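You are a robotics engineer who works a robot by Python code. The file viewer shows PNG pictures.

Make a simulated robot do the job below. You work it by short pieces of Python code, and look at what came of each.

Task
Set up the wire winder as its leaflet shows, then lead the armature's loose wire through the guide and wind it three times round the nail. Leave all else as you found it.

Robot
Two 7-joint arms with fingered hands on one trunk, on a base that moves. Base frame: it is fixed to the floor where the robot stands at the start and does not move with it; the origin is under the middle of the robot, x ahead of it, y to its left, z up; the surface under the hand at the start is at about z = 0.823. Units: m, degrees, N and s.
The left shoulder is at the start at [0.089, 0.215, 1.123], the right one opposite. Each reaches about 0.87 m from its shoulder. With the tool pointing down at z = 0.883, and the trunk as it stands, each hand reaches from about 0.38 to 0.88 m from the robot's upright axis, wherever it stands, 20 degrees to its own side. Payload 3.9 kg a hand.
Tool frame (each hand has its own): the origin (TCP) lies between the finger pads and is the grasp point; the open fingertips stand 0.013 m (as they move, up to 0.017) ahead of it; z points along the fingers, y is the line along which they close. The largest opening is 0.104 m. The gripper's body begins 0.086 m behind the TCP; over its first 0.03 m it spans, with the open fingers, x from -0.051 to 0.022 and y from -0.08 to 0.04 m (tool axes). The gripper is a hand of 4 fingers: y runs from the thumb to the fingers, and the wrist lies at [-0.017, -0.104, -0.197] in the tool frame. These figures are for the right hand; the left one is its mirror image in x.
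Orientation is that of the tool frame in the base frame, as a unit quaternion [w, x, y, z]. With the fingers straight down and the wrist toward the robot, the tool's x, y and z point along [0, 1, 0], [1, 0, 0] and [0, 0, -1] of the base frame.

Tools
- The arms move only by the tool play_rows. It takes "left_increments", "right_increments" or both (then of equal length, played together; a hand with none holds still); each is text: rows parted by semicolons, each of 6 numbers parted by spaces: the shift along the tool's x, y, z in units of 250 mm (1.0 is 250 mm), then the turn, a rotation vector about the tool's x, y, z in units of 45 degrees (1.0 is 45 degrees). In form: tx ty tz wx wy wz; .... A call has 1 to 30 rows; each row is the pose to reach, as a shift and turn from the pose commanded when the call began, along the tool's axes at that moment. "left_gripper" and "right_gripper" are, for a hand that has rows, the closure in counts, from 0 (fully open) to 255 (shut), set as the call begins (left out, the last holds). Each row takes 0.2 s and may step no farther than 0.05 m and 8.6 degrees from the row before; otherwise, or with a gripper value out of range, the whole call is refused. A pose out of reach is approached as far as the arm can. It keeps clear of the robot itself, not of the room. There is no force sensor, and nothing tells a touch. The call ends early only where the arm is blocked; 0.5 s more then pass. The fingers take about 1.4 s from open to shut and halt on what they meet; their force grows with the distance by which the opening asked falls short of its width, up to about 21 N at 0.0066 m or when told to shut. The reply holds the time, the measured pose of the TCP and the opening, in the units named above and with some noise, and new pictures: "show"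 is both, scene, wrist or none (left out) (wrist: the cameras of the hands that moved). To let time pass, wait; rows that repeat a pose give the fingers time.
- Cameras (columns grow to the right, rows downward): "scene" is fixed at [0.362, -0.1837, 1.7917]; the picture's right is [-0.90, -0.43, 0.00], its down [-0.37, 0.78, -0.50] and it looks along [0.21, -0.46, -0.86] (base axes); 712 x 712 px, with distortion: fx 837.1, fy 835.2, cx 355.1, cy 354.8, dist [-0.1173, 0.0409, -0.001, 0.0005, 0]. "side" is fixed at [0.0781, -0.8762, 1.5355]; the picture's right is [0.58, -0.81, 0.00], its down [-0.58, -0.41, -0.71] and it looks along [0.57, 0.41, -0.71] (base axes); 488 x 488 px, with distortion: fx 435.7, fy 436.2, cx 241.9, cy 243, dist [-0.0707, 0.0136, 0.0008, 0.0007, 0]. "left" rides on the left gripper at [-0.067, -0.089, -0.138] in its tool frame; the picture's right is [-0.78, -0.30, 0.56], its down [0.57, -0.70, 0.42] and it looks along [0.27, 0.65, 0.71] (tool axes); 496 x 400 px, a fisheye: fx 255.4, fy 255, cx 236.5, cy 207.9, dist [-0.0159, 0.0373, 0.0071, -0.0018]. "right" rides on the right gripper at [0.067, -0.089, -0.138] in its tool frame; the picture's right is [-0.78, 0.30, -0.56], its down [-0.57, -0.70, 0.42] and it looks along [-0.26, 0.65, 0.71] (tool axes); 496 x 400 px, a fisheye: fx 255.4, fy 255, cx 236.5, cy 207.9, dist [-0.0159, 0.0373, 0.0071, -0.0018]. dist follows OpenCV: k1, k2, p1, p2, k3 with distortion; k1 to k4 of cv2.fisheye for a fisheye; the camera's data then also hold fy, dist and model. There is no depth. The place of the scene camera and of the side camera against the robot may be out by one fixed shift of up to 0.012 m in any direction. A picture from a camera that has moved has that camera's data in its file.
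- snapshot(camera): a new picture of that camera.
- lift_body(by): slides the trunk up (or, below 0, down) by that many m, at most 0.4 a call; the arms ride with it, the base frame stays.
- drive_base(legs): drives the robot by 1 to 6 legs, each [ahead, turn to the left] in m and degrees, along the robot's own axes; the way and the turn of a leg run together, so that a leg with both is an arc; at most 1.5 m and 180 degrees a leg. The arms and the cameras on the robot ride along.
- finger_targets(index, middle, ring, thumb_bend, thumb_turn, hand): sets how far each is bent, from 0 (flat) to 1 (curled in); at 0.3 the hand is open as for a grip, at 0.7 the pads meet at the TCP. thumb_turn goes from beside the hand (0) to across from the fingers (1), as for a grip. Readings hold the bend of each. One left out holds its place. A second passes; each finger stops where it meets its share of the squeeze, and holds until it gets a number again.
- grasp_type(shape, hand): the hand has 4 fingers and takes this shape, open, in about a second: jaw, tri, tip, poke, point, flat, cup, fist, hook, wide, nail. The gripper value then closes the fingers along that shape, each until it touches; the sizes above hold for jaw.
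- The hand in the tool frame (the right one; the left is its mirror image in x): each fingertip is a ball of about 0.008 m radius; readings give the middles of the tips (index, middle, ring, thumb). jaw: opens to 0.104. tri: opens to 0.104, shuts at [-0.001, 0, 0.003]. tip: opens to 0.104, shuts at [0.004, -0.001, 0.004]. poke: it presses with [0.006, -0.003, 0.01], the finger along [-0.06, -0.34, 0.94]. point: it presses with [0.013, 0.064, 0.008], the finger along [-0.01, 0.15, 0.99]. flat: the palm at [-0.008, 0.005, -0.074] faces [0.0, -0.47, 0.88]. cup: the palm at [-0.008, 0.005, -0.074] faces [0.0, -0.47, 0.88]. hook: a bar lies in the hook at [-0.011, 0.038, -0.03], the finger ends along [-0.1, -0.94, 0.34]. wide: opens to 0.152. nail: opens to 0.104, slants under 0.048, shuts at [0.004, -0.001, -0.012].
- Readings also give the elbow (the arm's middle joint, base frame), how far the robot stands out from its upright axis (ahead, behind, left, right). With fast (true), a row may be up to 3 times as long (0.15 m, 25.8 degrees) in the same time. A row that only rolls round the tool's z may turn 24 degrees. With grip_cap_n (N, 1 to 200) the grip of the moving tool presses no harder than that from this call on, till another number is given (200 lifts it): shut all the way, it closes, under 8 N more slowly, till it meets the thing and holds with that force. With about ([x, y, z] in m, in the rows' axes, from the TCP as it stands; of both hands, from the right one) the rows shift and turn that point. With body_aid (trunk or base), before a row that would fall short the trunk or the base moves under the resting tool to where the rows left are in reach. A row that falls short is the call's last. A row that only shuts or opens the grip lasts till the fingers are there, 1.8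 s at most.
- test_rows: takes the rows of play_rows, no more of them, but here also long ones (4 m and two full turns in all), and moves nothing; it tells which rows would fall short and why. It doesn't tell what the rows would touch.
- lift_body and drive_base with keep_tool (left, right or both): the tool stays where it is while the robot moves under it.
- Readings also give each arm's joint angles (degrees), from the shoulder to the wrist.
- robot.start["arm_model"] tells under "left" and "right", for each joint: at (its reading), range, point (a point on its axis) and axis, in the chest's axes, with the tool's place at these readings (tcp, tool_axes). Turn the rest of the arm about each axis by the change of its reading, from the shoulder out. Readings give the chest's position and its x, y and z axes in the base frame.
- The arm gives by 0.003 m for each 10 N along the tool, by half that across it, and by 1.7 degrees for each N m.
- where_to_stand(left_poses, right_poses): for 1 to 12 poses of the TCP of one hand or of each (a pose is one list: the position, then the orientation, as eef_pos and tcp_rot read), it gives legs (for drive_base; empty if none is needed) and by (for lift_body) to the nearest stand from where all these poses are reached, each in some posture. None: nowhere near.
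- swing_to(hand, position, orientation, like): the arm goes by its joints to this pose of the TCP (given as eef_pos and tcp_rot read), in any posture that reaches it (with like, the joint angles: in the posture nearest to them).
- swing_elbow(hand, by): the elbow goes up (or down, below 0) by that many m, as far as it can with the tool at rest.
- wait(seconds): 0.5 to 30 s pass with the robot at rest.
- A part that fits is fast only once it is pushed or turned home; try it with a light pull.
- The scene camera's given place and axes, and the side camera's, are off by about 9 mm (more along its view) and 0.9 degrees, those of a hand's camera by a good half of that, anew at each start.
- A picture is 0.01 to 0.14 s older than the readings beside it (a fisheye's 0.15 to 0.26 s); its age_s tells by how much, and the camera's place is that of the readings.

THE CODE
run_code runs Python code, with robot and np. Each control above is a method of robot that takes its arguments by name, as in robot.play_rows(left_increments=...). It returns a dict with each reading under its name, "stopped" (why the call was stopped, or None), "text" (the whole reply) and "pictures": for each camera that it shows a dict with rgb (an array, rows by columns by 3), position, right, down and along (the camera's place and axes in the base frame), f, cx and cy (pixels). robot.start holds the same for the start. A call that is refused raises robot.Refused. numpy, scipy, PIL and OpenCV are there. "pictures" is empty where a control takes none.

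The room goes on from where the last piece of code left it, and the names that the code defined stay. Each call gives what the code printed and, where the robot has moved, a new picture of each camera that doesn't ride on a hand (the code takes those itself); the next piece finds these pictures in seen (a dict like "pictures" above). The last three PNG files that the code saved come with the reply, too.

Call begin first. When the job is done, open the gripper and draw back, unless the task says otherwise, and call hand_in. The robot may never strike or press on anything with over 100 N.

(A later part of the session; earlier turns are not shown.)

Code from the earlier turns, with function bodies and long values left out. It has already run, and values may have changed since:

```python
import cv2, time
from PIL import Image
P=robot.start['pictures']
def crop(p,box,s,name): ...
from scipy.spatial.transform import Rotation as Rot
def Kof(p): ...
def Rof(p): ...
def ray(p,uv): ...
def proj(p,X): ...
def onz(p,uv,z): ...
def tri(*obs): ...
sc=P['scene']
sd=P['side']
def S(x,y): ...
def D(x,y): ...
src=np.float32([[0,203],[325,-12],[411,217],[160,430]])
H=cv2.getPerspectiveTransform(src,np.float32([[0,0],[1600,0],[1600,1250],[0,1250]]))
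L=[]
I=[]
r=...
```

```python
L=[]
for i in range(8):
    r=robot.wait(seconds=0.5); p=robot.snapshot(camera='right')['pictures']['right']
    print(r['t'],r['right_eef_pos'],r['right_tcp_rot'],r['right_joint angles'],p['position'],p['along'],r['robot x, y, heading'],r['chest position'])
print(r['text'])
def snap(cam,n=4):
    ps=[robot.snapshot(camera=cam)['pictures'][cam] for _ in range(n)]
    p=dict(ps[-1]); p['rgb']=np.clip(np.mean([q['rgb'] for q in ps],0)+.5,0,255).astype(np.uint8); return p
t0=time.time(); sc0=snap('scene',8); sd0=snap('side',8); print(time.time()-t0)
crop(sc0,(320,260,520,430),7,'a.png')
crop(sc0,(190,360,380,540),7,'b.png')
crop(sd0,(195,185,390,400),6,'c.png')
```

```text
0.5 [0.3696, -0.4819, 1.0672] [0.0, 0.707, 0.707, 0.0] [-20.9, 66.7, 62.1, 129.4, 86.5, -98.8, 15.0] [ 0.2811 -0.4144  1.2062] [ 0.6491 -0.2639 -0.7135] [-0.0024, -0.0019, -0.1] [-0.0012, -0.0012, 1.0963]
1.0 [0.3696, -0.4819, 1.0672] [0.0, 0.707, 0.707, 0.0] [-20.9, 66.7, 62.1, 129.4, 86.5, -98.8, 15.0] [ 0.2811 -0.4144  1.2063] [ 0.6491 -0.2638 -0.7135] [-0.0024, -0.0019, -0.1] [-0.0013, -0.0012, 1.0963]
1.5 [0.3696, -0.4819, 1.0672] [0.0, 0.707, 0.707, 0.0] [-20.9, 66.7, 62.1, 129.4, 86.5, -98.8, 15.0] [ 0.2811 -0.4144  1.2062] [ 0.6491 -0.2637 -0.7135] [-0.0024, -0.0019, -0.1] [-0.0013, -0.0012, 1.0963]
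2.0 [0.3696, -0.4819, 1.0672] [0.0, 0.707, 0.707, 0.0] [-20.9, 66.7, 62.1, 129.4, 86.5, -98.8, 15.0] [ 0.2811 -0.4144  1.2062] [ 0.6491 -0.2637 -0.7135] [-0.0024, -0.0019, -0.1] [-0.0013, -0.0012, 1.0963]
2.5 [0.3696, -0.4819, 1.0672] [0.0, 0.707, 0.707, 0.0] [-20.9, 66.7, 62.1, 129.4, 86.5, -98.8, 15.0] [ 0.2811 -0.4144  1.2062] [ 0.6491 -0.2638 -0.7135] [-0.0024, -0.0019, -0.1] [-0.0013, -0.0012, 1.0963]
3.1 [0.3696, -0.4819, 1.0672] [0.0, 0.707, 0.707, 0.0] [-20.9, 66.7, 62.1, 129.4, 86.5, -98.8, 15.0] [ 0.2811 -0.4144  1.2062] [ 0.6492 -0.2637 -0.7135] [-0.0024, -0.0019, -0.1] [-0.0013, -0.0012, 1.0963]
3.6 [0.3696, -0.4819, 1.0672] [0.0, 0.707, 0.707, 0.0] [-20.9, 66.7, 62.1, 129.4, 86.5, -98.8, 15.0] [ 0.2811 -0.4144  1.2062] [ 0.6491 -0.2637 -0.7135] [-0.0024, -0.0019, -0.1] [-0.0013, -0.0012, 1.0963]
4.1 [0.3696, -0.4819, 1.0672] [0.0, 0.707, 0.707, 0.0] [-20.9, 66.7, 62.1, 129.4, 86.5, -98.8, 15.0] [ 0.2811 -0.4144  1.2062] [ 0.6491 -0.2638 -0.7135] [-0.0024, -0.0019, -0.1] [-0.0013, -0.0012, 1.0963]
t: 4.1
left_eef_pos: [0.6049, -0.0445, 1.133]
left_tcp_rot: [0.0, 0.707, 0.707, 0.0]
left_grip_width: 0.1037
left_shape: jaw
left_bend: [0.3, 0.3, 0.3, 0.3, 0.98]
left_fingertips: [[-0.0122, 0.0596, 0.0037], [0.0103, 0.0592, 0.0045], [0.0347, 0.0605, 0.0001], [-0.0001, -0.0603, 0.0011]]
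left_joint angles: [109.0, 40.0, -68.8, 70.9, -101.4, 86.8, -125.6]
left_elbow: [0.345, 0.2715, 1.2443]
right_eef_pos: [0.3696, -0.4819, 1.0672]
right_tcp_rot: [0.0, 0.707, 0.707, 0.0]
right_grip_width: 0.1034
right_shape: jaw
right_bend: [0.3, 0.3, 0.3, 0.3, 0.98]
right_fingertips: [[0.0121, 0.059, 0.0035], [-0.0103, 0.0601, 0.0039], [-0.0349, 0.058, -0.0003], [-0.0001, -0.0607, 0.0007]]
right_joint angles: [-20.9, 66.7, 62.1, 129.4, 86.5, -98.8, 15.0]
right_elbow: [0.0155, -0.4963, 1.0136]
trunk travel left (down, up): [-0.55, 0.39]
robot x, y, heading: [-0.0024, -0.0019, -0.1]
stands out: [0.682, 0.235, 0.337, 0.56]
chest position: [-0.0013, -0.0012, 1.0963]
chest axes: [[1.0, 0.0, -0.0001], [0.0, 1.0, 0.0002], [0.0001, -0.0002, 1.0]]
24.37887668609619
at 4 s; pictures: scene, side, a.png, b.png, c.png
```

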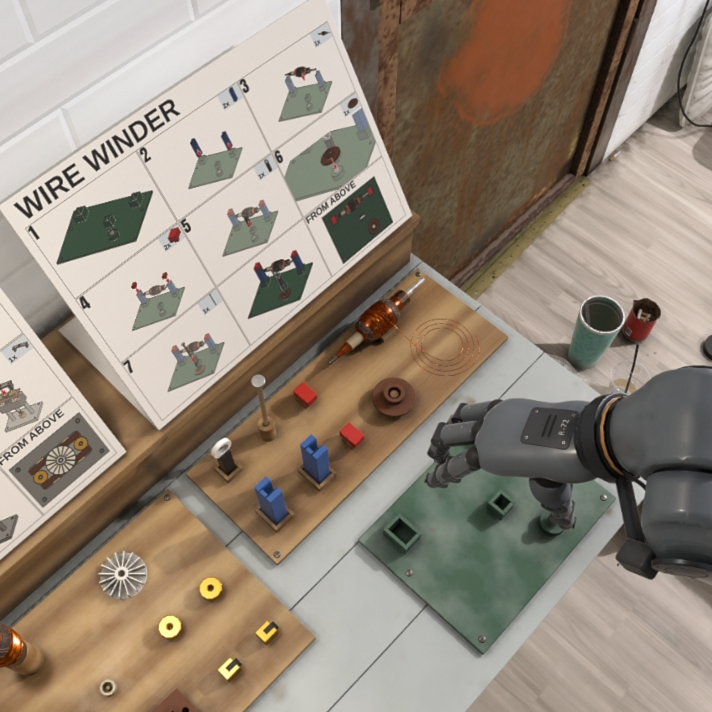

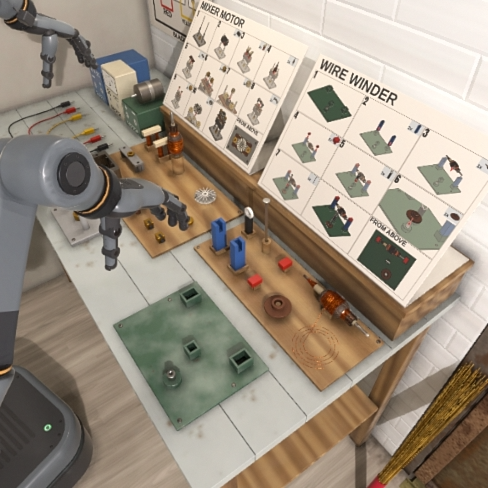

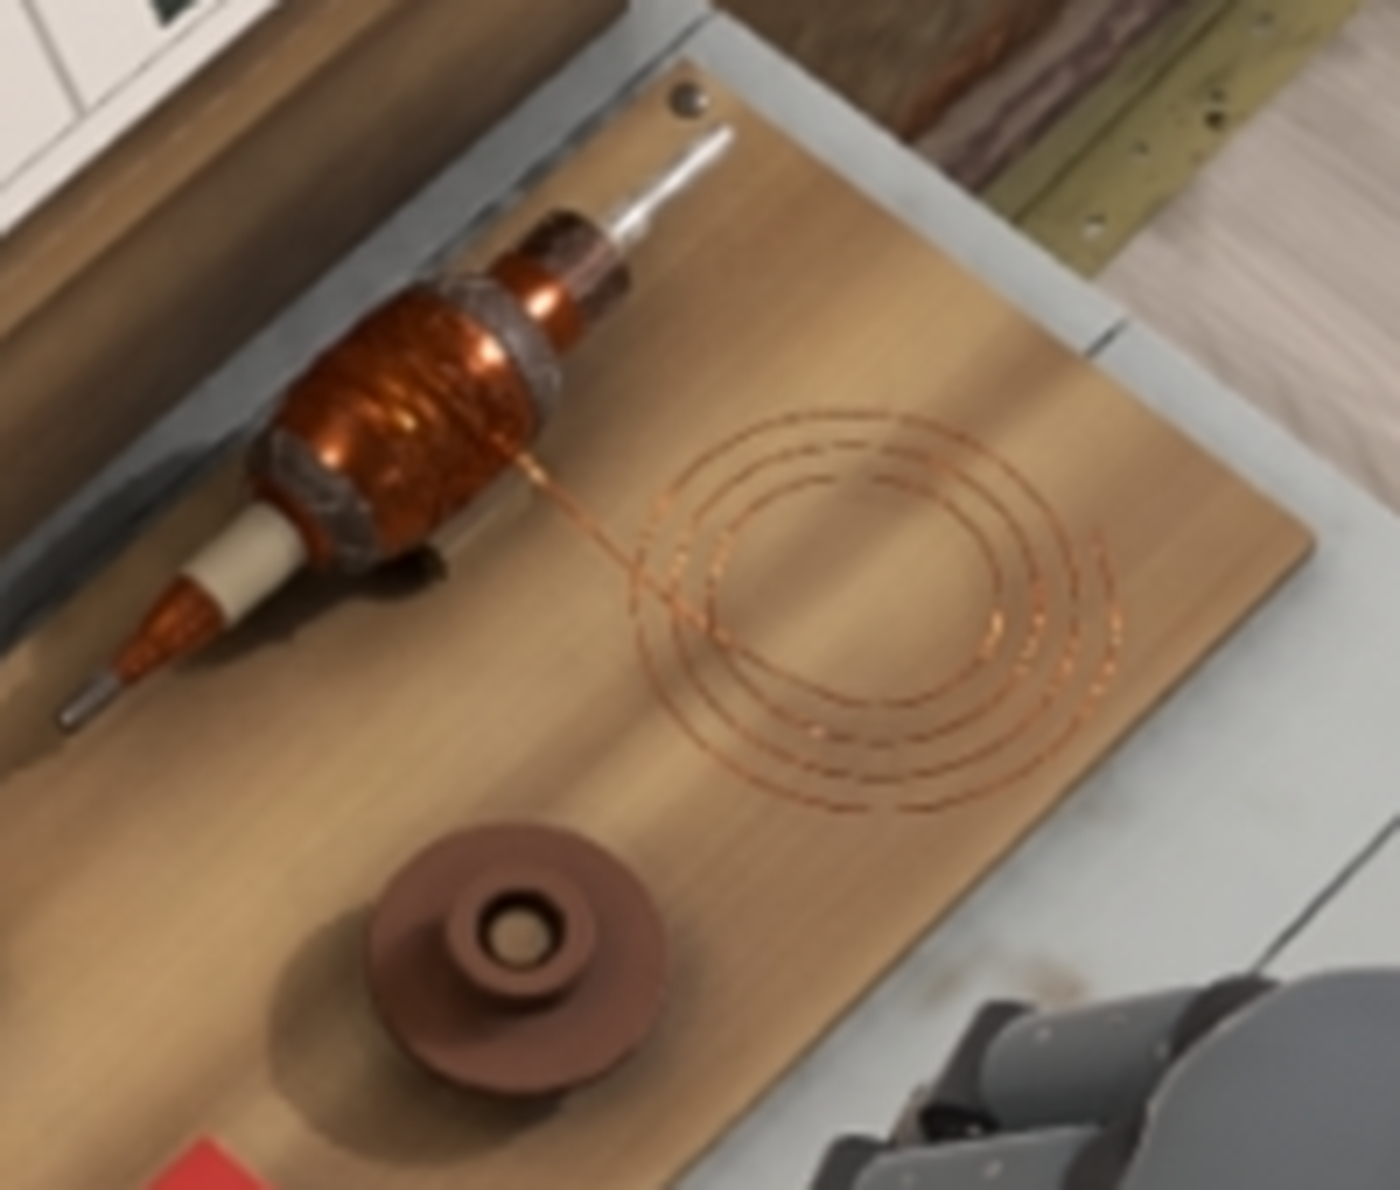

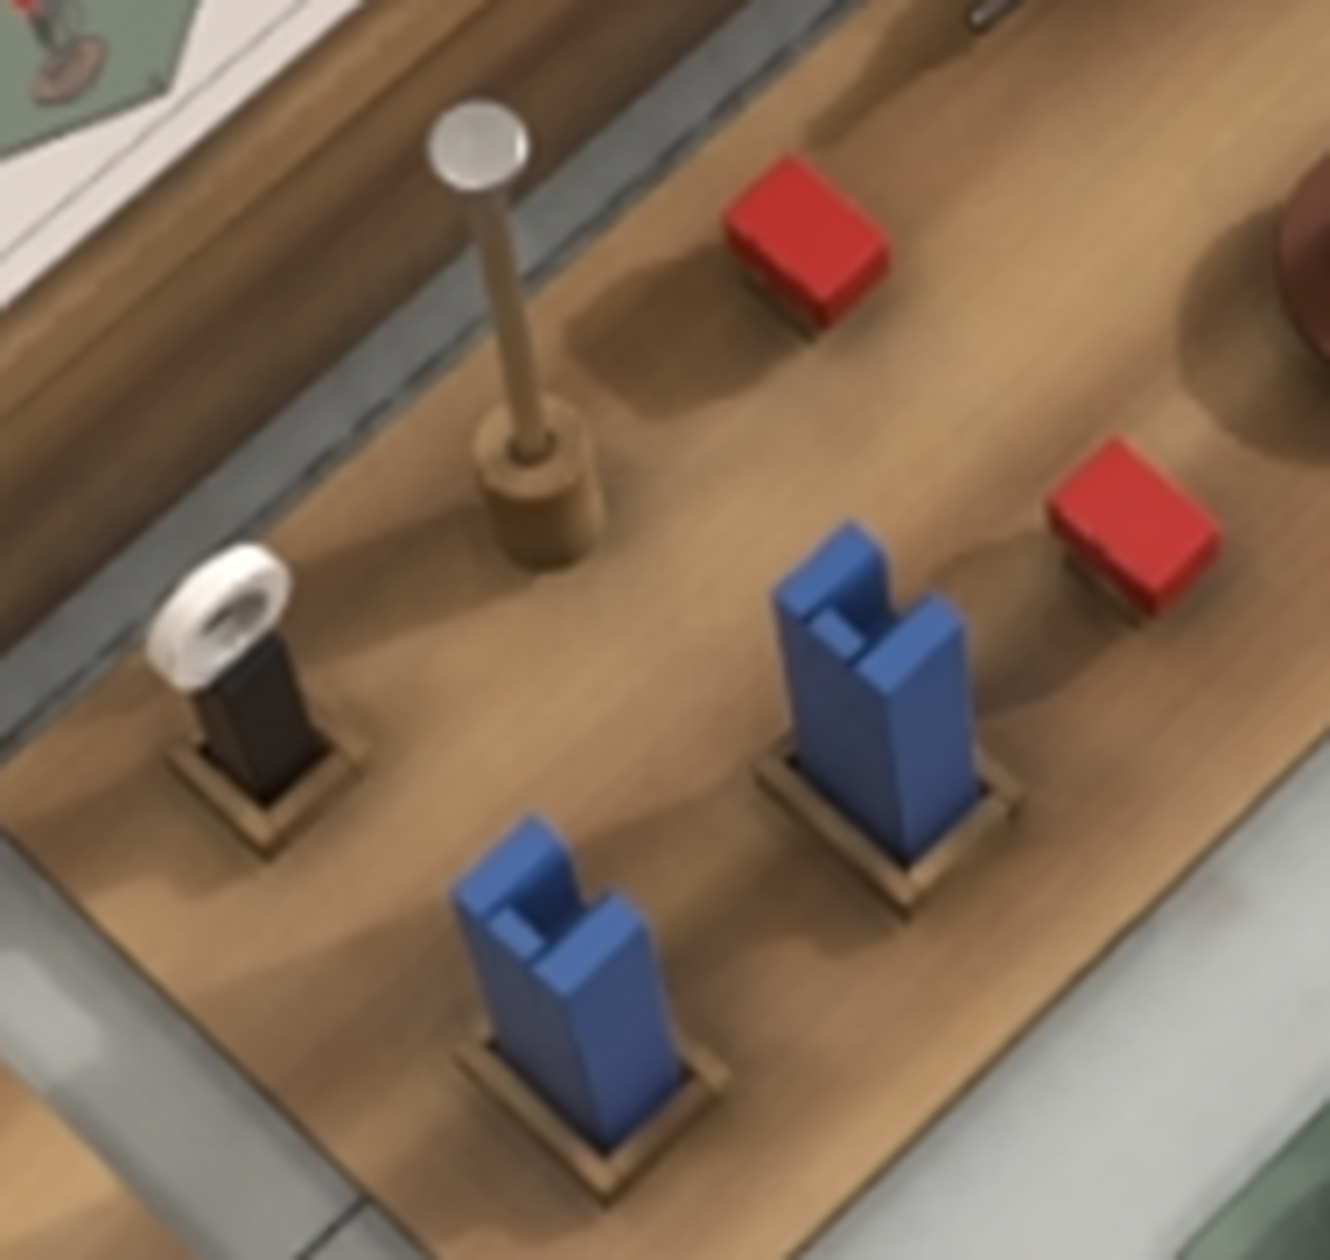

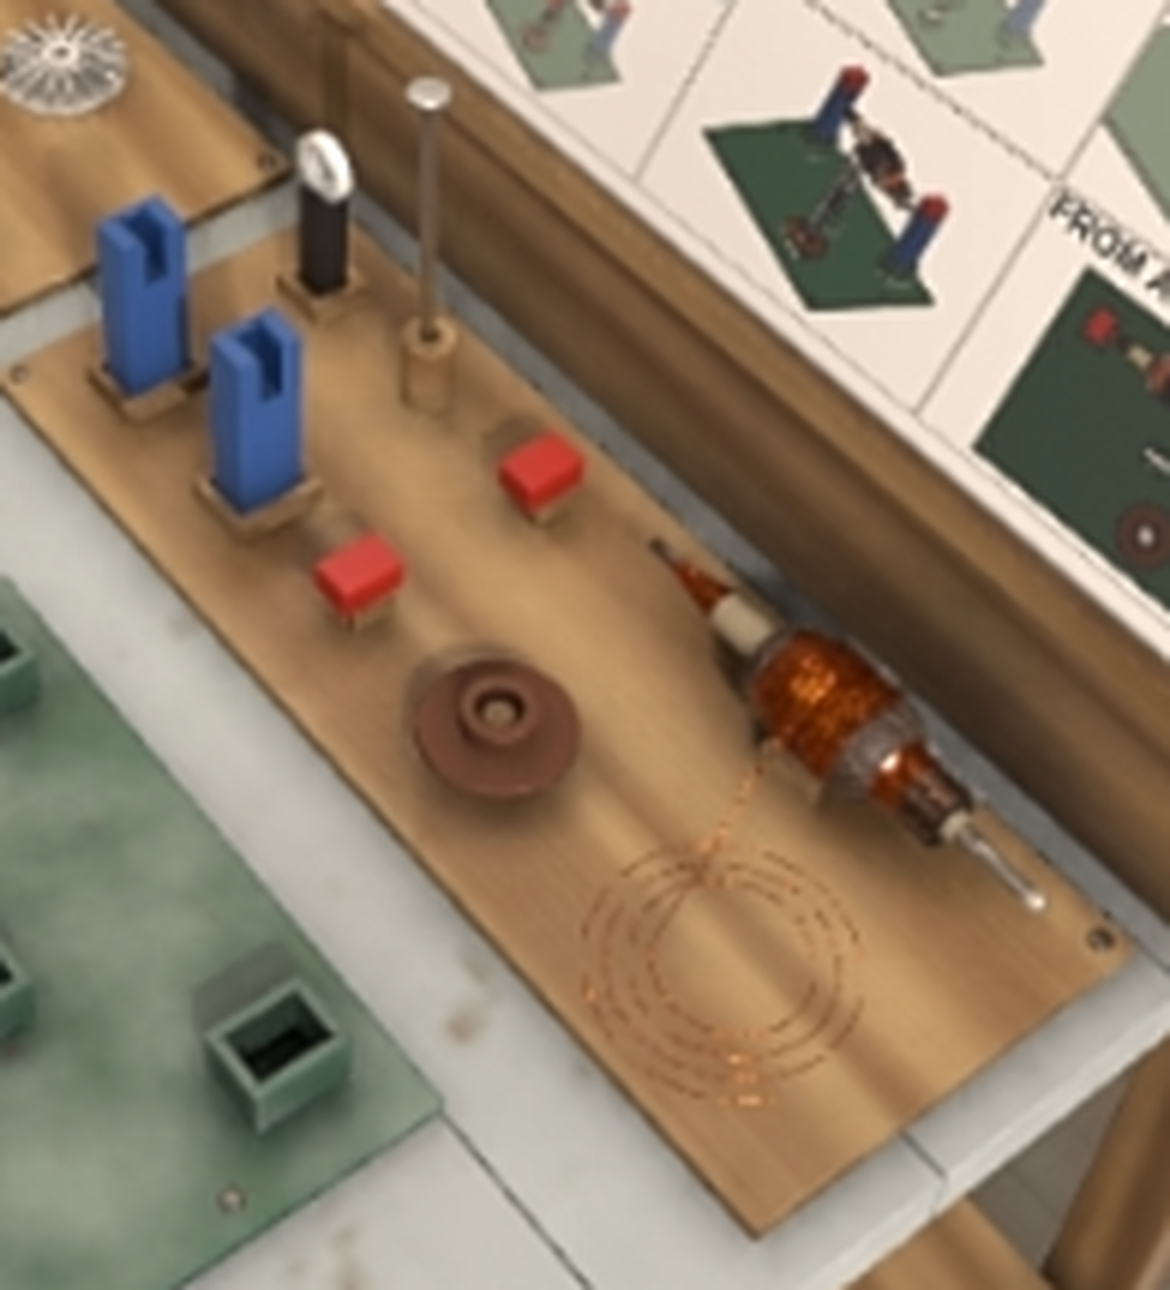

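```python
from scipy.spatial.transform import Slerp
def q2R(q): return Rot.from_quat([q[1],q[2],q[3],q[0]]).as_matrix()
def R2q(R):
    x,y,z,w=Rot.from_matrix(R).as_quat(); return [float(w),float(x),float(y),float(z)]
RD=np.array([[0,1,0],[1,0,0],[0,0,-1.]])
def Rz(a): return Rot.from_euler('z',a,degrees=True).as_matrix()
def Rx(a): return Rot.from_euler('x',a,degrees=True).as_matrix()
def Ry(a): return Rot.from_euler('y',a,degrees=True).as_matrix()
LAST=[r]
def meas(h,r=None):
    r=r or LAST[0]; return np.array(r[h+'_eef_pos']),q2R(r[h+'_tcp_rot'])
CMD={h:meas(h) for h in('left','right')}
def sync(*hs):
    for h in hs or ('left','right'): CMD[h]=meas(h)
def interp(p0,R0,wps,step,astep):
    out=[]
    for p,R in wps:
        p=np.array(p,float); rv=Rot.from_matrix(R0.T@R).as_rotvec()
        n=max(1,int(np.ceil(max(np.linalg.norm(p-p0)/step,np.degrees(np.linalg.norm(rv))/astep)-1e-6)))
        for i in range(1,n+1): out.append((p0+(p-p0)*i/n,R0@Rot.from_rotvec(rv*i/n).as_matrix()))
        p0,R0=p,R
    return out
def rows(h,poses,base=None):
    p0,R0=base or CMD[h]
    return '; '.join(' '.join('%.6f'%v for v in np.r_[R0.T@(p-p0)/.25,Rot.from_matrix(R0.T@R).as_rotvec()/(np.pi/4)]) for p,R in poses)
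def play(d,grip=None,**kw):
    n=len(next(iter(d.values()))); i=0
    while i<n:
        a={h+'_increments':rows(h,ps[i:i+30]) for h,ps in d.items()}
        if grip and i==0:
            for h,g in grip.items(): a[h+'_gripper']=int(g)
        r=robot.play_rows(**a,**kw); LAST[0]=r
        if r['stopped']:
            print('STOPPED',r['stopped']); print(r['text'][:600]); sync(*d.keys()); return r
        for h,ps in d.items(): CMD[h]=ps[i:i+30][-1]
        i+=30
    return r
def path(h,wps,step=.03,astep=7,g=None,**kw):
    return play({h:interp(*CMD[h],wps,step,astep)},grip=None if g is None else {h:g},**kw)
def move(h,p=None,R=None,**kw):
    return path(h,[(CMD[h][0] if p is None else p,CMD[h][1] if R is None else R)],**kw)
def rel(h,d,**kw): return move(h,CMD[h][0]+np.array(d),**kw)
def err(h):
    p,R=meas(h); return np.round((p-CMD[h][0])*1000,1),np.round(np.degrees(Rot.from_matrix(R@CMD[h][1].T).as_rotvec()),2)
def W(s=.5):
    LAST[0]=robot.wait(seconds=s); return LAST[0]
CMD['right']=(CMD['right'][0],RD);CMD['left']=(CMD['left'][0],RD)
for d in [(0,0,.03),(0,0,-.03),(0,0,.03),(0,0,-.03),(.03,0,0),(-.03,0,0),(0,.03,0),(0,-.03,0),(0,0,.002),(0,0,.002),(0,0,.002)]:
    r=rel('right',d); p=robot.snapshot(camera='right')['pictures']['right']
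    print(r['t'],err('right'),r['left_eef_pos'],r['robot x, y, heading'],r['chest position'],r['right_fingertips'][0],(p['position']-CMD['right'][0]))
```

```text
4.7 (array([0.1, 0.8, 1.9]), array([0., 0., 0.])) [0.6052, -0.0443, 1.1328] [-0.0024, -0.0019, -0.1] [-0.0012, -0.0009, 1.0963] [0.0121, 0.059, 0.0035] [-0.0891  0.0683  0.1396]
5.4 (array([0.1, 2.8, 0.3]), array([0., 0., 0.])) [0.6051, -0.0446, 1.1329] [-0.0024, -0.0019, -0.1] [-0.0012, -0.0011, 1.0963] [0.0121, 0.059, 0.0035] [-0.0891  0.0686  0.1391]
6.0 (array([-2.1,  1.6,  1.2]), array([0., 0., 0.])) [0.6052, -0.0442, 1.1327] [-0.0024, -0.0019, -0.1] [-0.0011, -0.0008, 1.0962] [0.0121, 0.059, 0.0035] [-0.0907  0.068   0.1393]
6.7 (array([-0.8,  1.3, -0.3]), array([0., 0., 0.])) [0.605, -0.045, 1.133] [-0.0024, -0.0019, -0.1] [-0.0013, -0.0015, 1.0963] [0.0121, 0.059, 0.0035] [-0.0903  0.0684  0.1387]
7.4 (array([-0.4,  1.1, -0.5]), array([0., 0., 0.])) [0.6045, -0.0445, 1.1332] [-0.0024, -0.0019, -0.1] [-0.0018, -0.0001, 1.0975] [0.0121, 0.059, 0.0035] [-0.0896  0.0678  0.1382]
8.7 (array([-3.1,  2.3,  1.9]), array([0., 0., 0.])) [0.6053, -0.0447, 1.1327] [-0.0024, -0.0019, -0.1] [0.0, -0.0004, 1.0986] [0.0121, 0.059, 0.0035] [-0.0906  0.0682  0.1396]
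9.4 (array([-0.9,  1.8,  2.3]), array([-0.16,  0.  ,  0.  ])) [0.6051, -0.0436, 1.1317] [-0.0024, -0.0019, -0.1] [0.0009, 0.0005, 1.0965] [0.0121, 0.059, 0.0035] [-0.0897  0.0699  0.1398]
10.8 (array([-0.3,  0.7, -0.1]), array([0., 0., 0.])) [0.6045, -0.0439, 1.1324] [-0.0024, -0.0019, -0.1] [0.0009, 0.0, 1.0965] [0.0121, 0.059, 0.0035] [-0.0893  0.067   0.1386]
11.3 (array([0. , 1.1, 0.3]), array([0., 0., 0.])) [0.6045, -0.0441, 1.1323] [-0.0024, -0.0019, -0.1] [0.0007, -0.0006, 1.0971] [0.0121, 0.059, 0.0035] [-0.088   0.0674  0.1386]
12.0 (array([0.4, 1.3, 0.5]), array([0., 0., 0.])) [0.6045, -0.0441, 1.1324] [-0.0024, -0.0019, -0.1] [0.0006, -0.0007, 1.0971] [0.0121, 0.059, 0.0035] [-0.0887  0.067   0.1389]
12.4 (array([-0.1,  0.6,  0.2]), array([0., 0., 0.])) [0.6045, -0.0441, 1.1323] [-0.0024, -0.0019, -0.1] [0.0007, -0.0006, 1.0971] [0.0121, 0.059, 0.0035] [-0.0885  0.0675  0.1387]
at 12 s; pictures: scene, side
```

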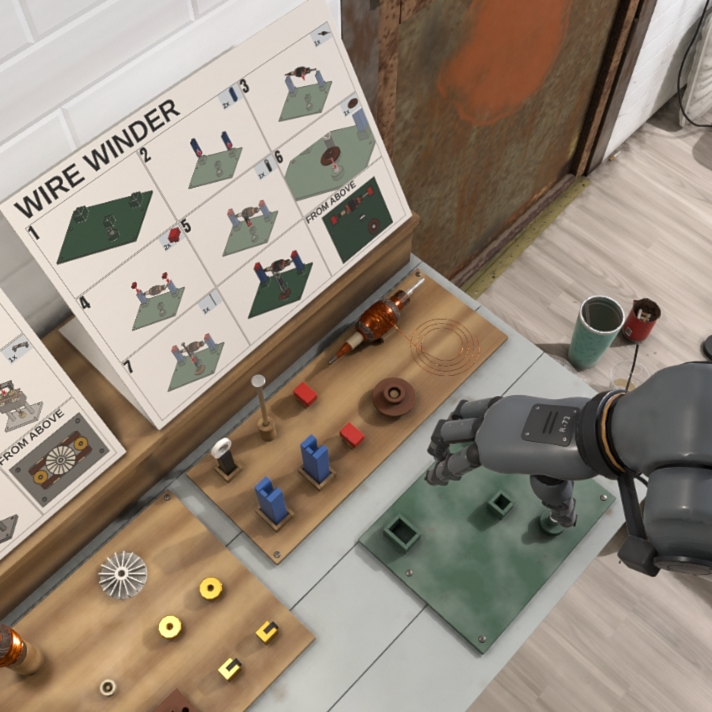

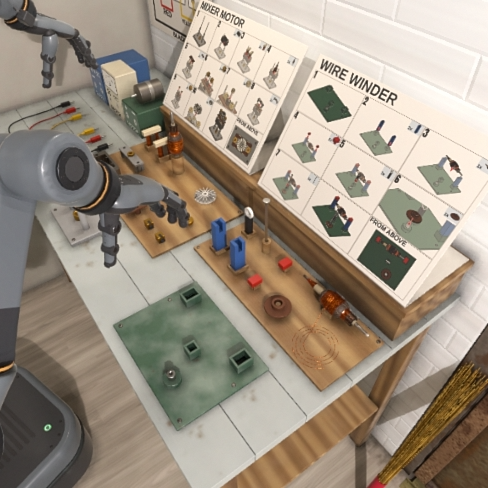

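```python
CMD['right']=(CMD['right'][0]+np.array([-.0005,.0012,.0005]),RD)
def show(ps,name,s=2,cols=2):
    ims=[cv2.resize(p['rgb'],None,fx=s,fy=s,interpolation=cv2.INTER_CUBIC) for p in ps]
    h=max(i.shape[0] for i in ims);w=max(i.shape[1] for i in ims);cols=min(cols,len(ims))
    rws=(len(ims)+cols-1)//cols;o=np.zeros((h*rws,w*cols,3),np.uint8)
    for k,i in enumerate(ims): o[k//cols*h:k//cols*h+i.shape[0],k%cols*w:k%cols*w+i.shape[1]]=i
    Image.fromarray(o).save(name)
ps=[]
r=move('right',[.25,-.55,1.15],Rz(-80)@RD);ps.append(snap('right',1));print(r['right_joint angles'])
r=move('right',[.05,-.62,1.15],Rz(-130)@Ry(-20)@RD);ps.append(snap('right',1));print(r['right_joint angles'])
show(ps,'a.png')
```

```text
[-64.6, 73.8, 99.2, 132.8, 78.5, -115.5, 78.7]
[-67.1, 72.5, 101.2, 132.9, 78.6, -115.0, 79.2]
at 16 s; pictures: scene, side, a.png
```

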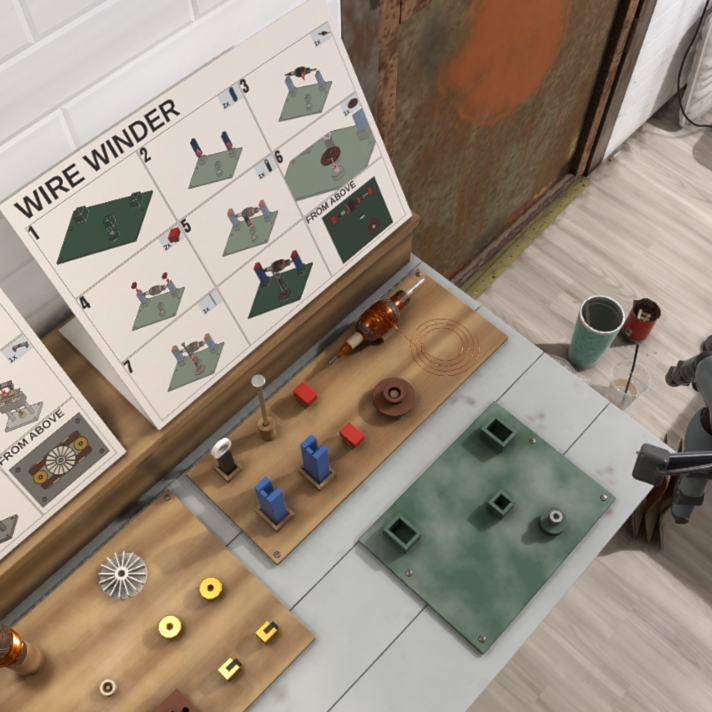

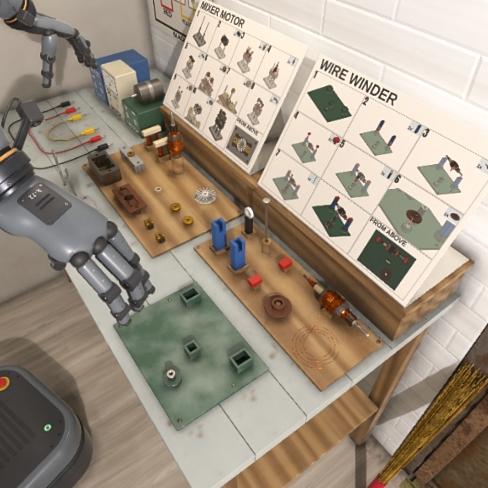

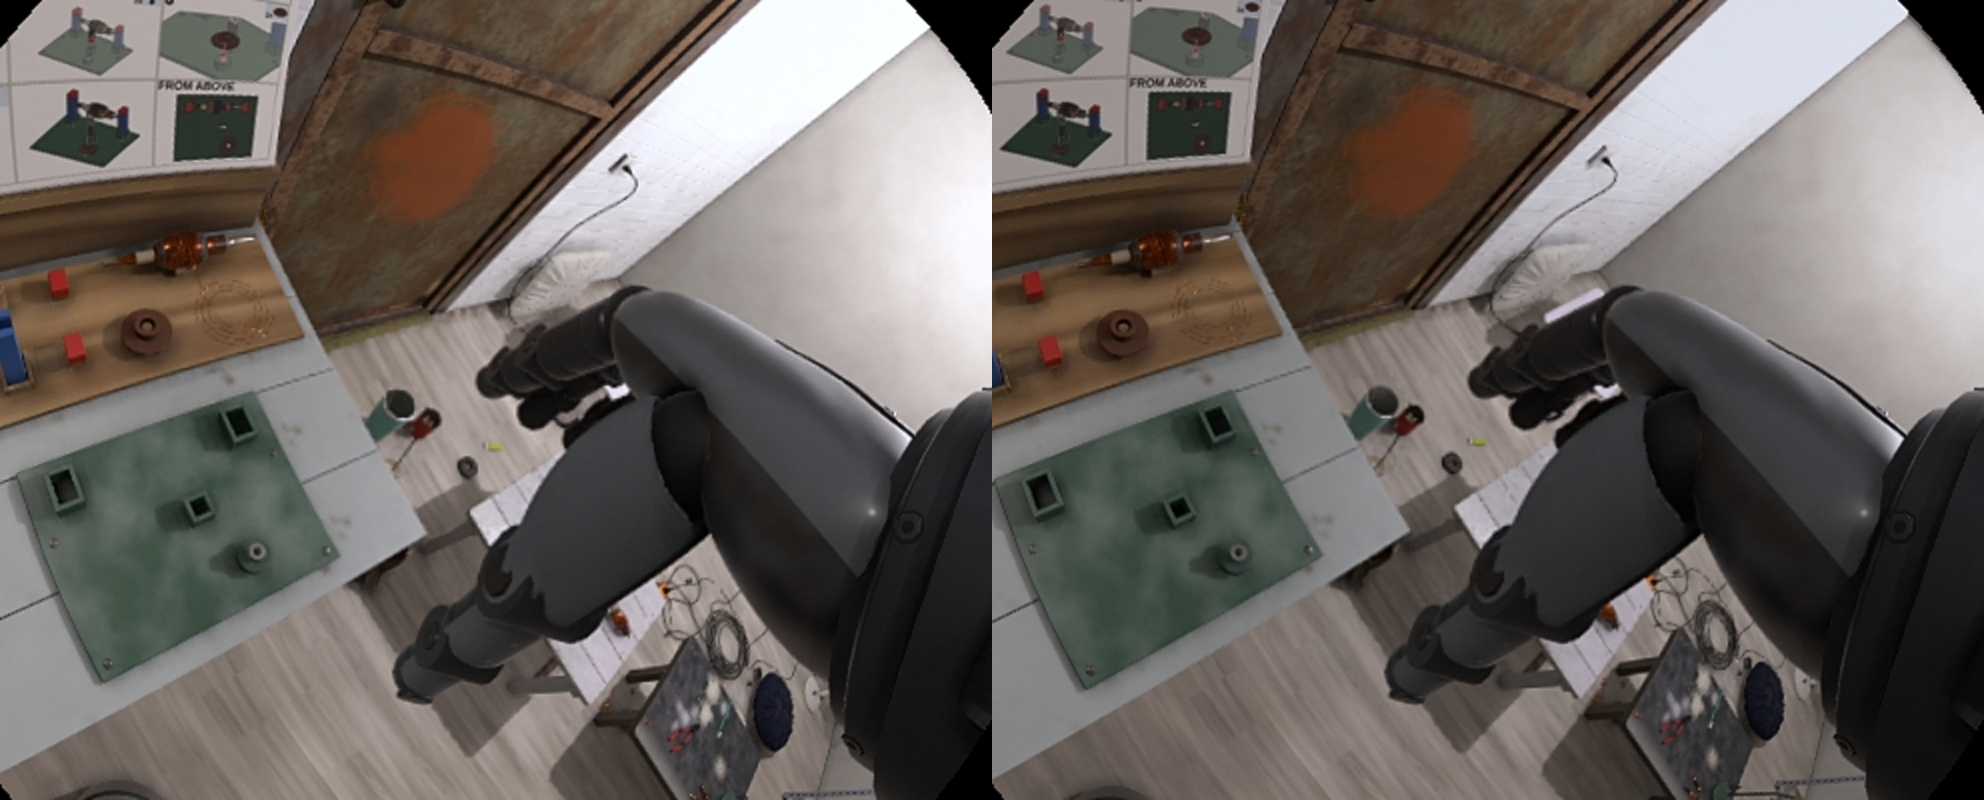

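```python
print(r['text']); print(r.keys())
p=ps[0]
for n,uv in dict(leg1=(422,545),leg2=(512,685),leg3=(600,712),sh=(465,755),sh2=(555,790),thing=(380,585)).items(): print(n,onz(p,np.array(uv)/2,0))
for n,uv in dict(t1=(472,512),t2=(585,700),t3=(632,725)).items(): print(n,onz(p,np.array(uv)/2,0.45),onz(p,np.array(uv)/2,0.75))
print(onz(p,np.array((427,537))/2,.823),onz(p,np.array((0,778))/2,.823))
sc1=snap('scene',4);sd1=snap('side',4)
crop(sc1,(350,390,630,660),5,'a.png')
```

```text
t: 15.9
left_eef_pos: [0.6046, -0.0447, 1.132]
left_tcp_rot: [0.0, 0.707, 0.707, 0.0]
left_grip_width: 0.1037
left_shape: jaw
left_bend: [0.3, 0.3, 0.3, 0.3, 0.98]
left_fingertips: [[-0.0122, 0.0596, 0.0037], [0.0103, 0.0592, 0.0045], [0.0347, 0.0605, 0.0001], [-0.0001, -0.0603, 0.0011]]
left_joint angles: [108.9, 40.0, -68.8, 70.9, -101.5, 86.8, -125.6]
left_elbow: [0.3492, 0.2684, 1.2469]
right_eef_pos: [0.2471, -0.5541, 1.1459]
right_tcp_rot: [0.006, 0.995, 0.098, 0.004]
right_grip_width: 0.104
right_shape: jaw
right_bend: [0.3, 0.3, 0.3, 0.3, 0.98]
right_fingertips: [[0.0121, 0.059, 0.0035], [-0.0103, 0.0601, 0.0039], [-0.0343, 0.0599, 0.0002], [-0.0001, -0.0607, 0.0007]]
right_joint angles: [-67.1, 72.5, 101.2, 132.9, 78.6, -115.0, 79.2]
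right_elbow: [-0.0795, -0.4784, 1.1398]
right hand out of reach, approached as far as the arm can: row 1 (row 1: joint 1, 6 at its end (1 is at the shoulder); short by 0.018 m and 5.0 degrees)
right joints allow a turn about the tool's z of: [0.0, -140.0]
trunk travel left (down, up): [-0.555, 0.385]
robot x, y, heading: [-0.0024, -0.0019, -0.1]
stands out: [0.682, 0.235, 0.337, 0.633]
chest position: [-0.0009, -0.0001, 1.0979]
chest axes: [[1.0, 0.0, 0.0002], [0.0, 1.0, 0.0001], [-0.0002, -0.0001, 1.0]]
dict_keys(['stopped', 'text', 't', 'left_eef_pos', 'left_tcp_rot', 'left_grip_width', 'left_shape', 'left_bend', 'left_fingertips', 'left_joint angles', 'left_elbow', 'right_eef_pos', 'right_tcp_rot', 'right_grip_width', 'right_shape', 'right_bend', 'right_fingertips', 'right_joint angles', 'right_elbow', 'right hand out of reach, approached as far as the arm can', "right joints allow a turn about the tool's z of", 'trunk travel left (down, up)', 'robot x, y, heading', 'stands out', 'chest position', 'chest axes', 'pictures'])
leg1 [-0.0269 -1.1794  0.    ]
leg2 [-0.5216 -1.0206  0.    ]
leg3 [-0.9053 -1.1421  0.    ]
sh [-0.497  -0.7527  0.    ]
sh2 [-0.8597 -0.8154  0.    ]
thing [-0.0003 -0.993   0.    ]
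t1 [ 0.0433 -1.0629  0.45  ] [ 0.135  -0.8417  0.75  ]
t2 [-0.4269 -0.8989  0.45  ] [-0.1663 -0.7366  0.75  ]
t3 [-0.6005 -0.9245  0.45  ] [-0.2775 -0.7529  0.75  ]
[ 0.1825 -0.7218  0.823 ] [ 0.3251 -0.2871  0.823 ]
at 16 s; pictures: a.png
```

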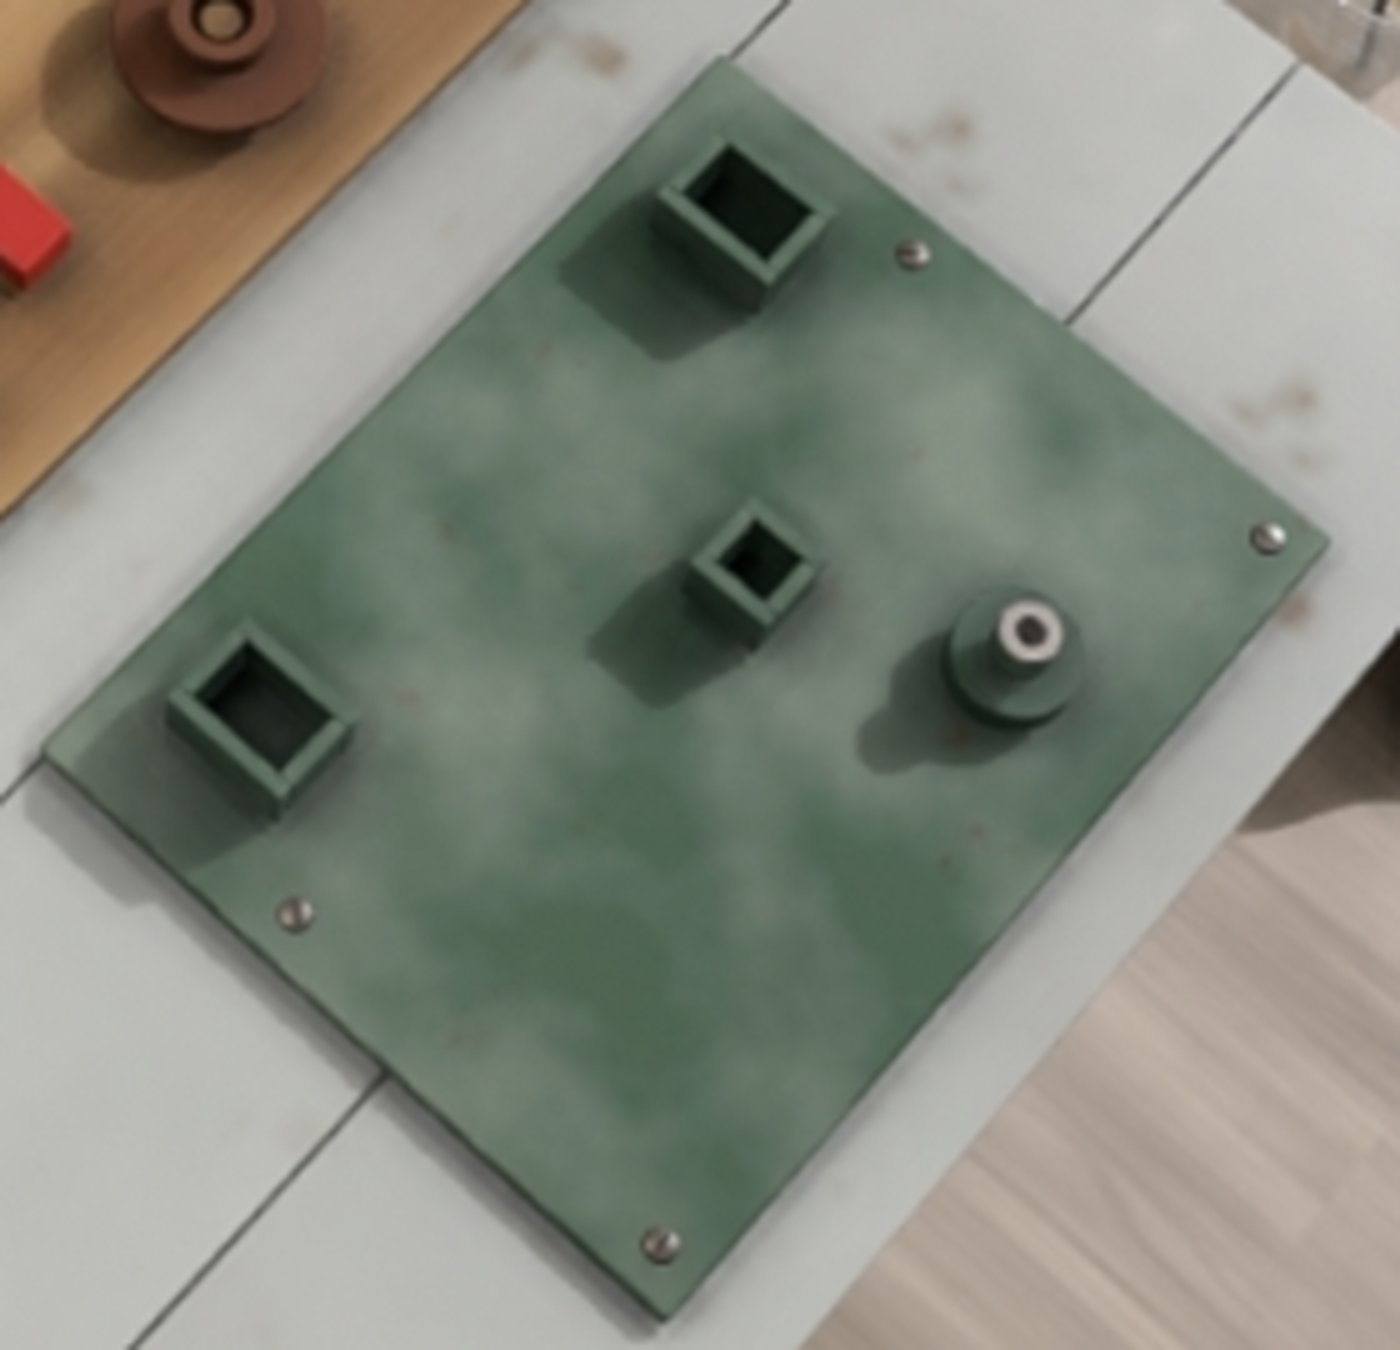

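```python
class Short(Exception): pass
def play(d,grip=None,soft=False,**kw):
    n=len(next(iter(d.values()))); i=0
    while i<n:
        a={h+'_increments':rows(h,ps[i:i+30]) for h,ps in d.items()}
        if grip and i==0:
            for h,g in grip.items(): a[h+'_gripper']=int(g)
        r=robot.play_rows(**a,**kw); LAST[0]=r
        odd=[k for k in r if k not in STD and 'joints allow' not in k]
        for k in odd: print('NOTE',k,':',r[k])
        if r['stopped'] or any('reach' in k for k in odd):
            print('STOPPED',r['stopped']); sync(*d.keys())
            if soft: return r
            raise Short(str(r['stopped']))
        for h,ps in d.items(): CMD[h]=ps[i:i+30][-1]
        i+=30
    return r
STD=set(robot.start.keys())
AM=robot.start['arm_model']
def fk(h,q,full=False):
    m=AM[h];R=np.eye(3);t=np.zeros(3);pts=[];axs=[]
    for i in range(7):
        a=np.array(m['axis'][i]);a=a/np.linalg.norm(a);p=np.array(m['point'][i])
        pts.append(R@p+t);axs.append(R@a)
        Ri=Rot.from_rotvec(a*np.radians(q[i]-m['at'][i])).as_matrix()
        t=R@(p-Ri@p)+t;R=R@Ri
    P_=R@np.array(m['tcp'])+t;RR=R@np.array(m['tool_axes']).T
    return (P_,RR,np.array(pts),np.array(axs)) if full else (P_,RR)
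def chest(r=None):
    r=r or LAST[0]; return np.array(r['chest position']),np.array(r['chest axes']).T
def ik(h,p,R,q0,ch=None,it=60,mg=3,center=0.02):
    c,C=ch or chest();p=C.T@(np.array(p)-c);R=C.T@R
    lo,hi=np.array(AM[h]['range']).T;lo=lo+mg;hi=hi-mg;q=np.clip(np.array(q0,float),lo,hi)
    for k in range(it):
        P_,RR,pts,axs=fk(h,q,True)
        e=np.r_[p-P_,.3*Rot.from_matrix(R@RR.T).as_rotvec()]
        J=np.r_[np.cross(axs,P_-pts).T,.3*axs.T]
        if np.linalg.norm(e)<1e-4 and (k>15 or not center): break
        act=np.ones(7)
        for _ in range(3):
            Ja=J*act;Ji=Ja.T@np.linalg.inv(Ja@Ja.T+1e-4*np.eye(6));dq=Ji@e
            if center and k<it-15:
                x=(q-(lo+hi)/2)/((hi-lo)/2);dq+=(np.eye(7)-Ji@Ja)@(-x**5*center*10*act)
            bad=((q<=lo)&(dq<0))|((q>=hi)&(dq>0))
            if not (bad&(act>0)).any():break
            act[bad]=0
        dq=np.degrees(dq)*act;dq*=min(1,15/max(1e-9,abs(dq).max()));q=np.clip(q+dq,lo,hi)
    return q,np.linalg.norm(e)
print(fk('right',r['right_joint angles'])[0]+chest()[0],r['right_eef_pos'])
sync('right')
r=move('right',[.40,-.30,1.15],RD);print(r['right_joint angles'],r['stands out'],err('right'))
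r=move('left',[.45,.1,1.17],RD);print(r['left_joint angles'],r['stands out'],err('left'))
```

```text
[ 0.2452 -0.5531  1.1448] [0.2471, -0.5541, 1.1459]
[-45.0, 98.3, 87.2, 135.4, 103.3, -85.7, 46.7] [0.683, 0.235, 0.338, 0.577] (array([-0.4,  2.6, -3.1]), array([-0.16,  0.49,  0.16]))
[104.6, 76.8, -57.0, 110.9, -87.6, 95.3, -120.9] [0.528, 0.235, 0.492, 0.578] (array([0.1, 0.3, 0.8]), array([0., 0., 0.]))
at 22 s; pictures: scene, side
```

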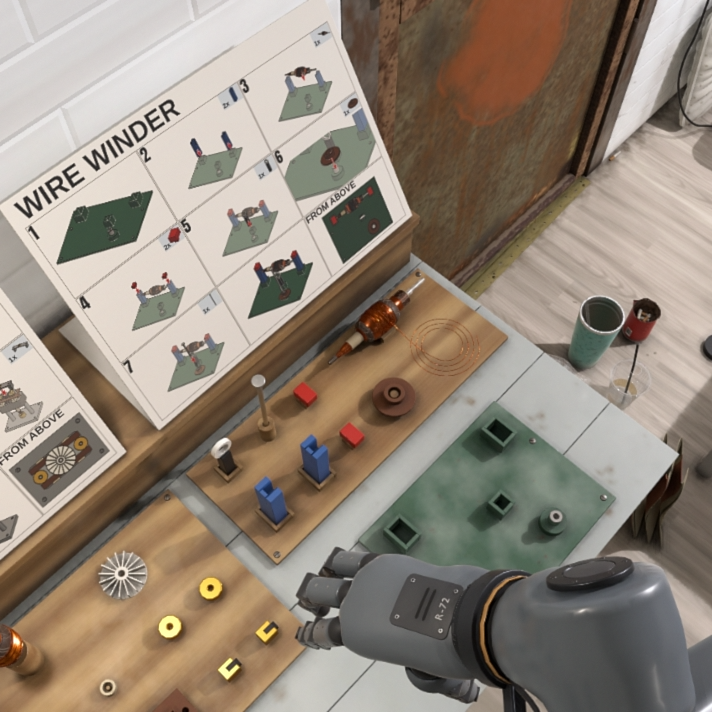

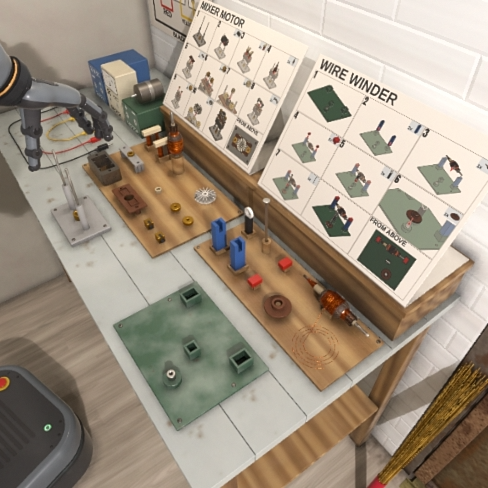

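```python
r=robot.drive_base(legs=[[0,-19],[-0.04,0],[0,-45]]);LAST[0]=r;sync()
print(r['stopped'],r['robot x, y, heading'],r['stands out'])
show([snap('left',1),snap('right',1)],'a.png')
```

```text
None [-0.0405, 0.0143, -64.0] [0.528, 0.242, 0.493, 0.577]
at 26 s; pictures: scene, side, a.png
```

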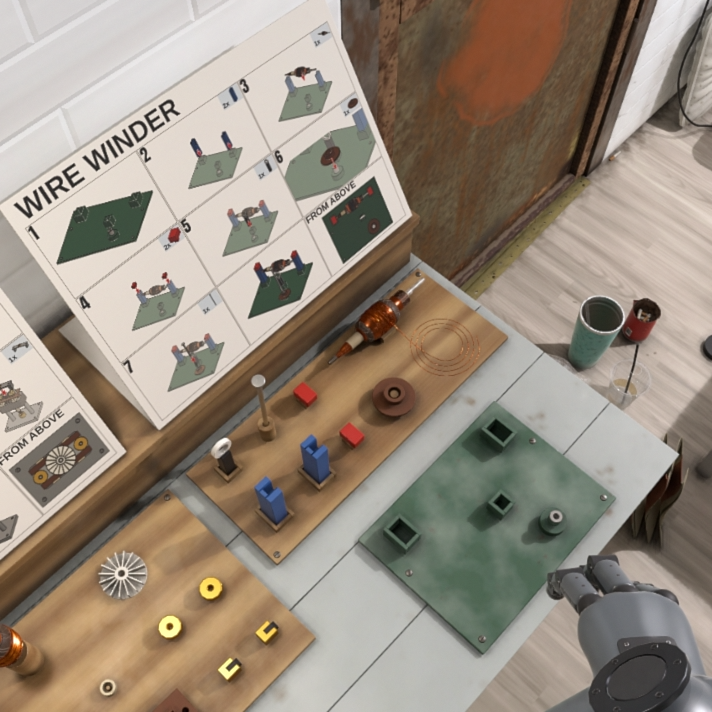

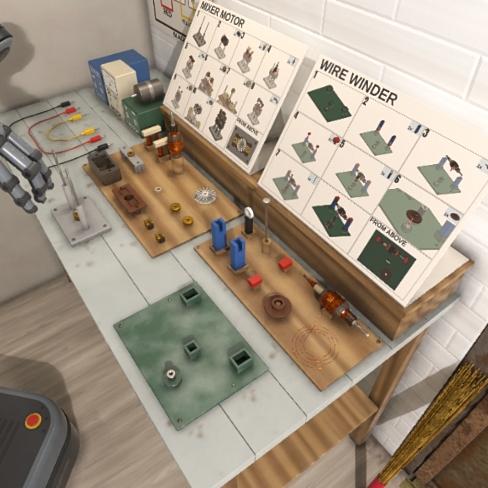

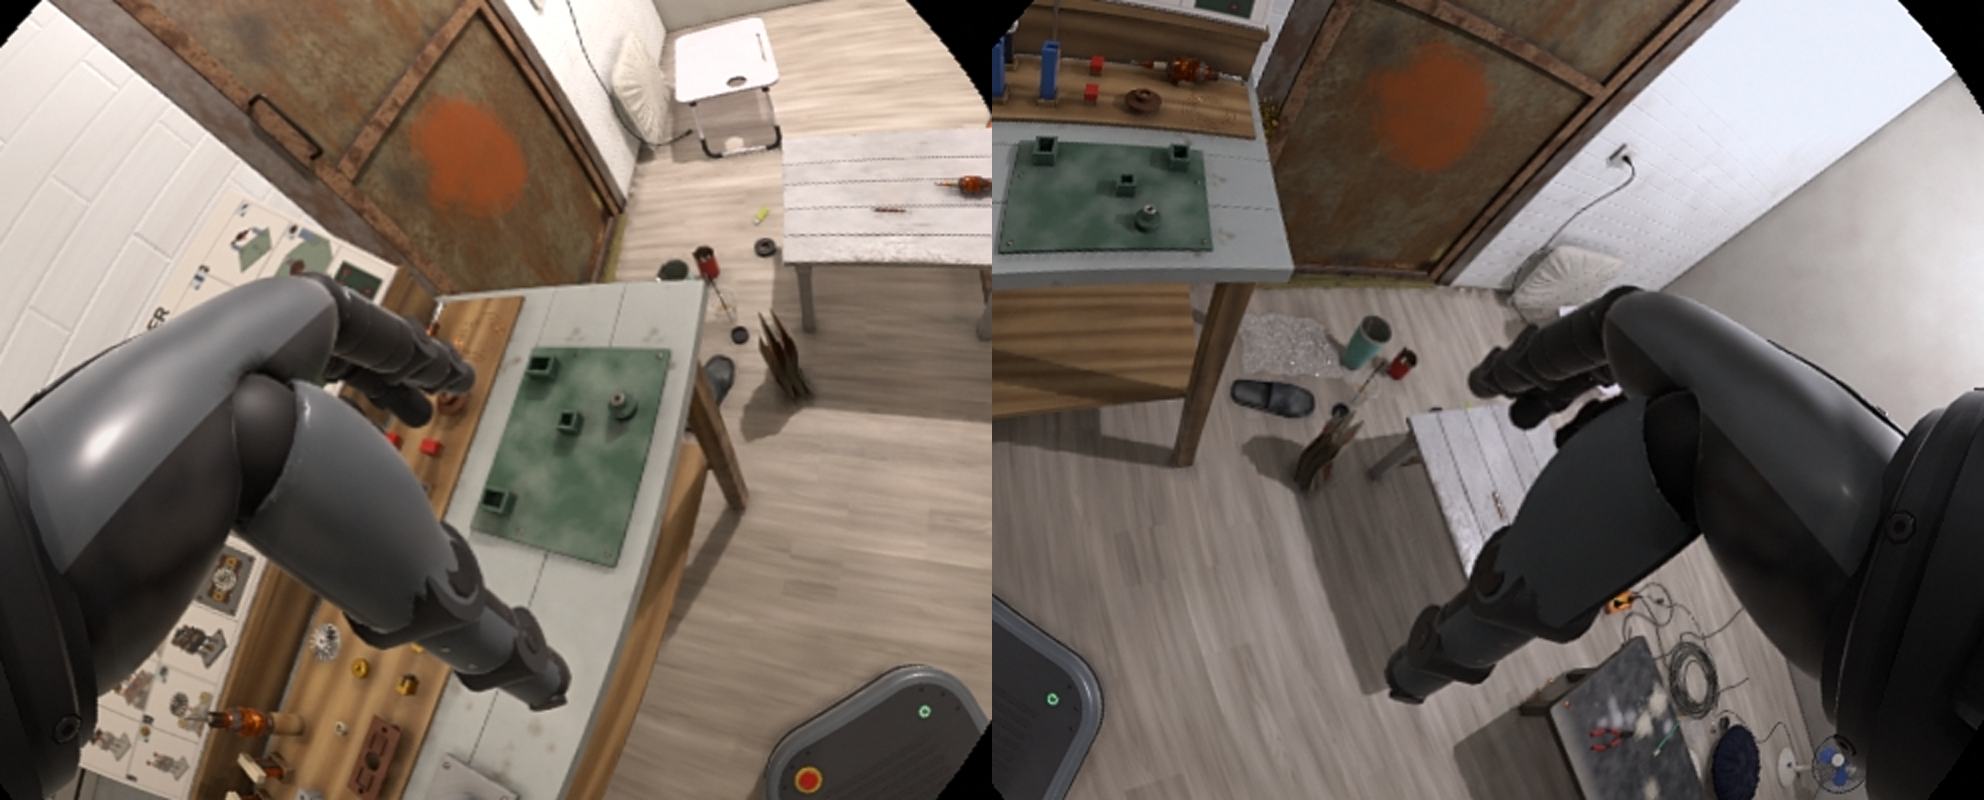

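```python
r=robot.drive_base(legs=[[0,-45]]);LAST[0]=r;sync()
print(r['stopped'],r['robot x, y, heading'],r['stands out'])
show([snap('left',1),snap('right',1)],'a.png')
```

```text
None [-0.0376, 0.0144, -109.0] [0.527, 0.24, 0.493, 0.577]
at 28 s; pictures: scene, side, a.png
```

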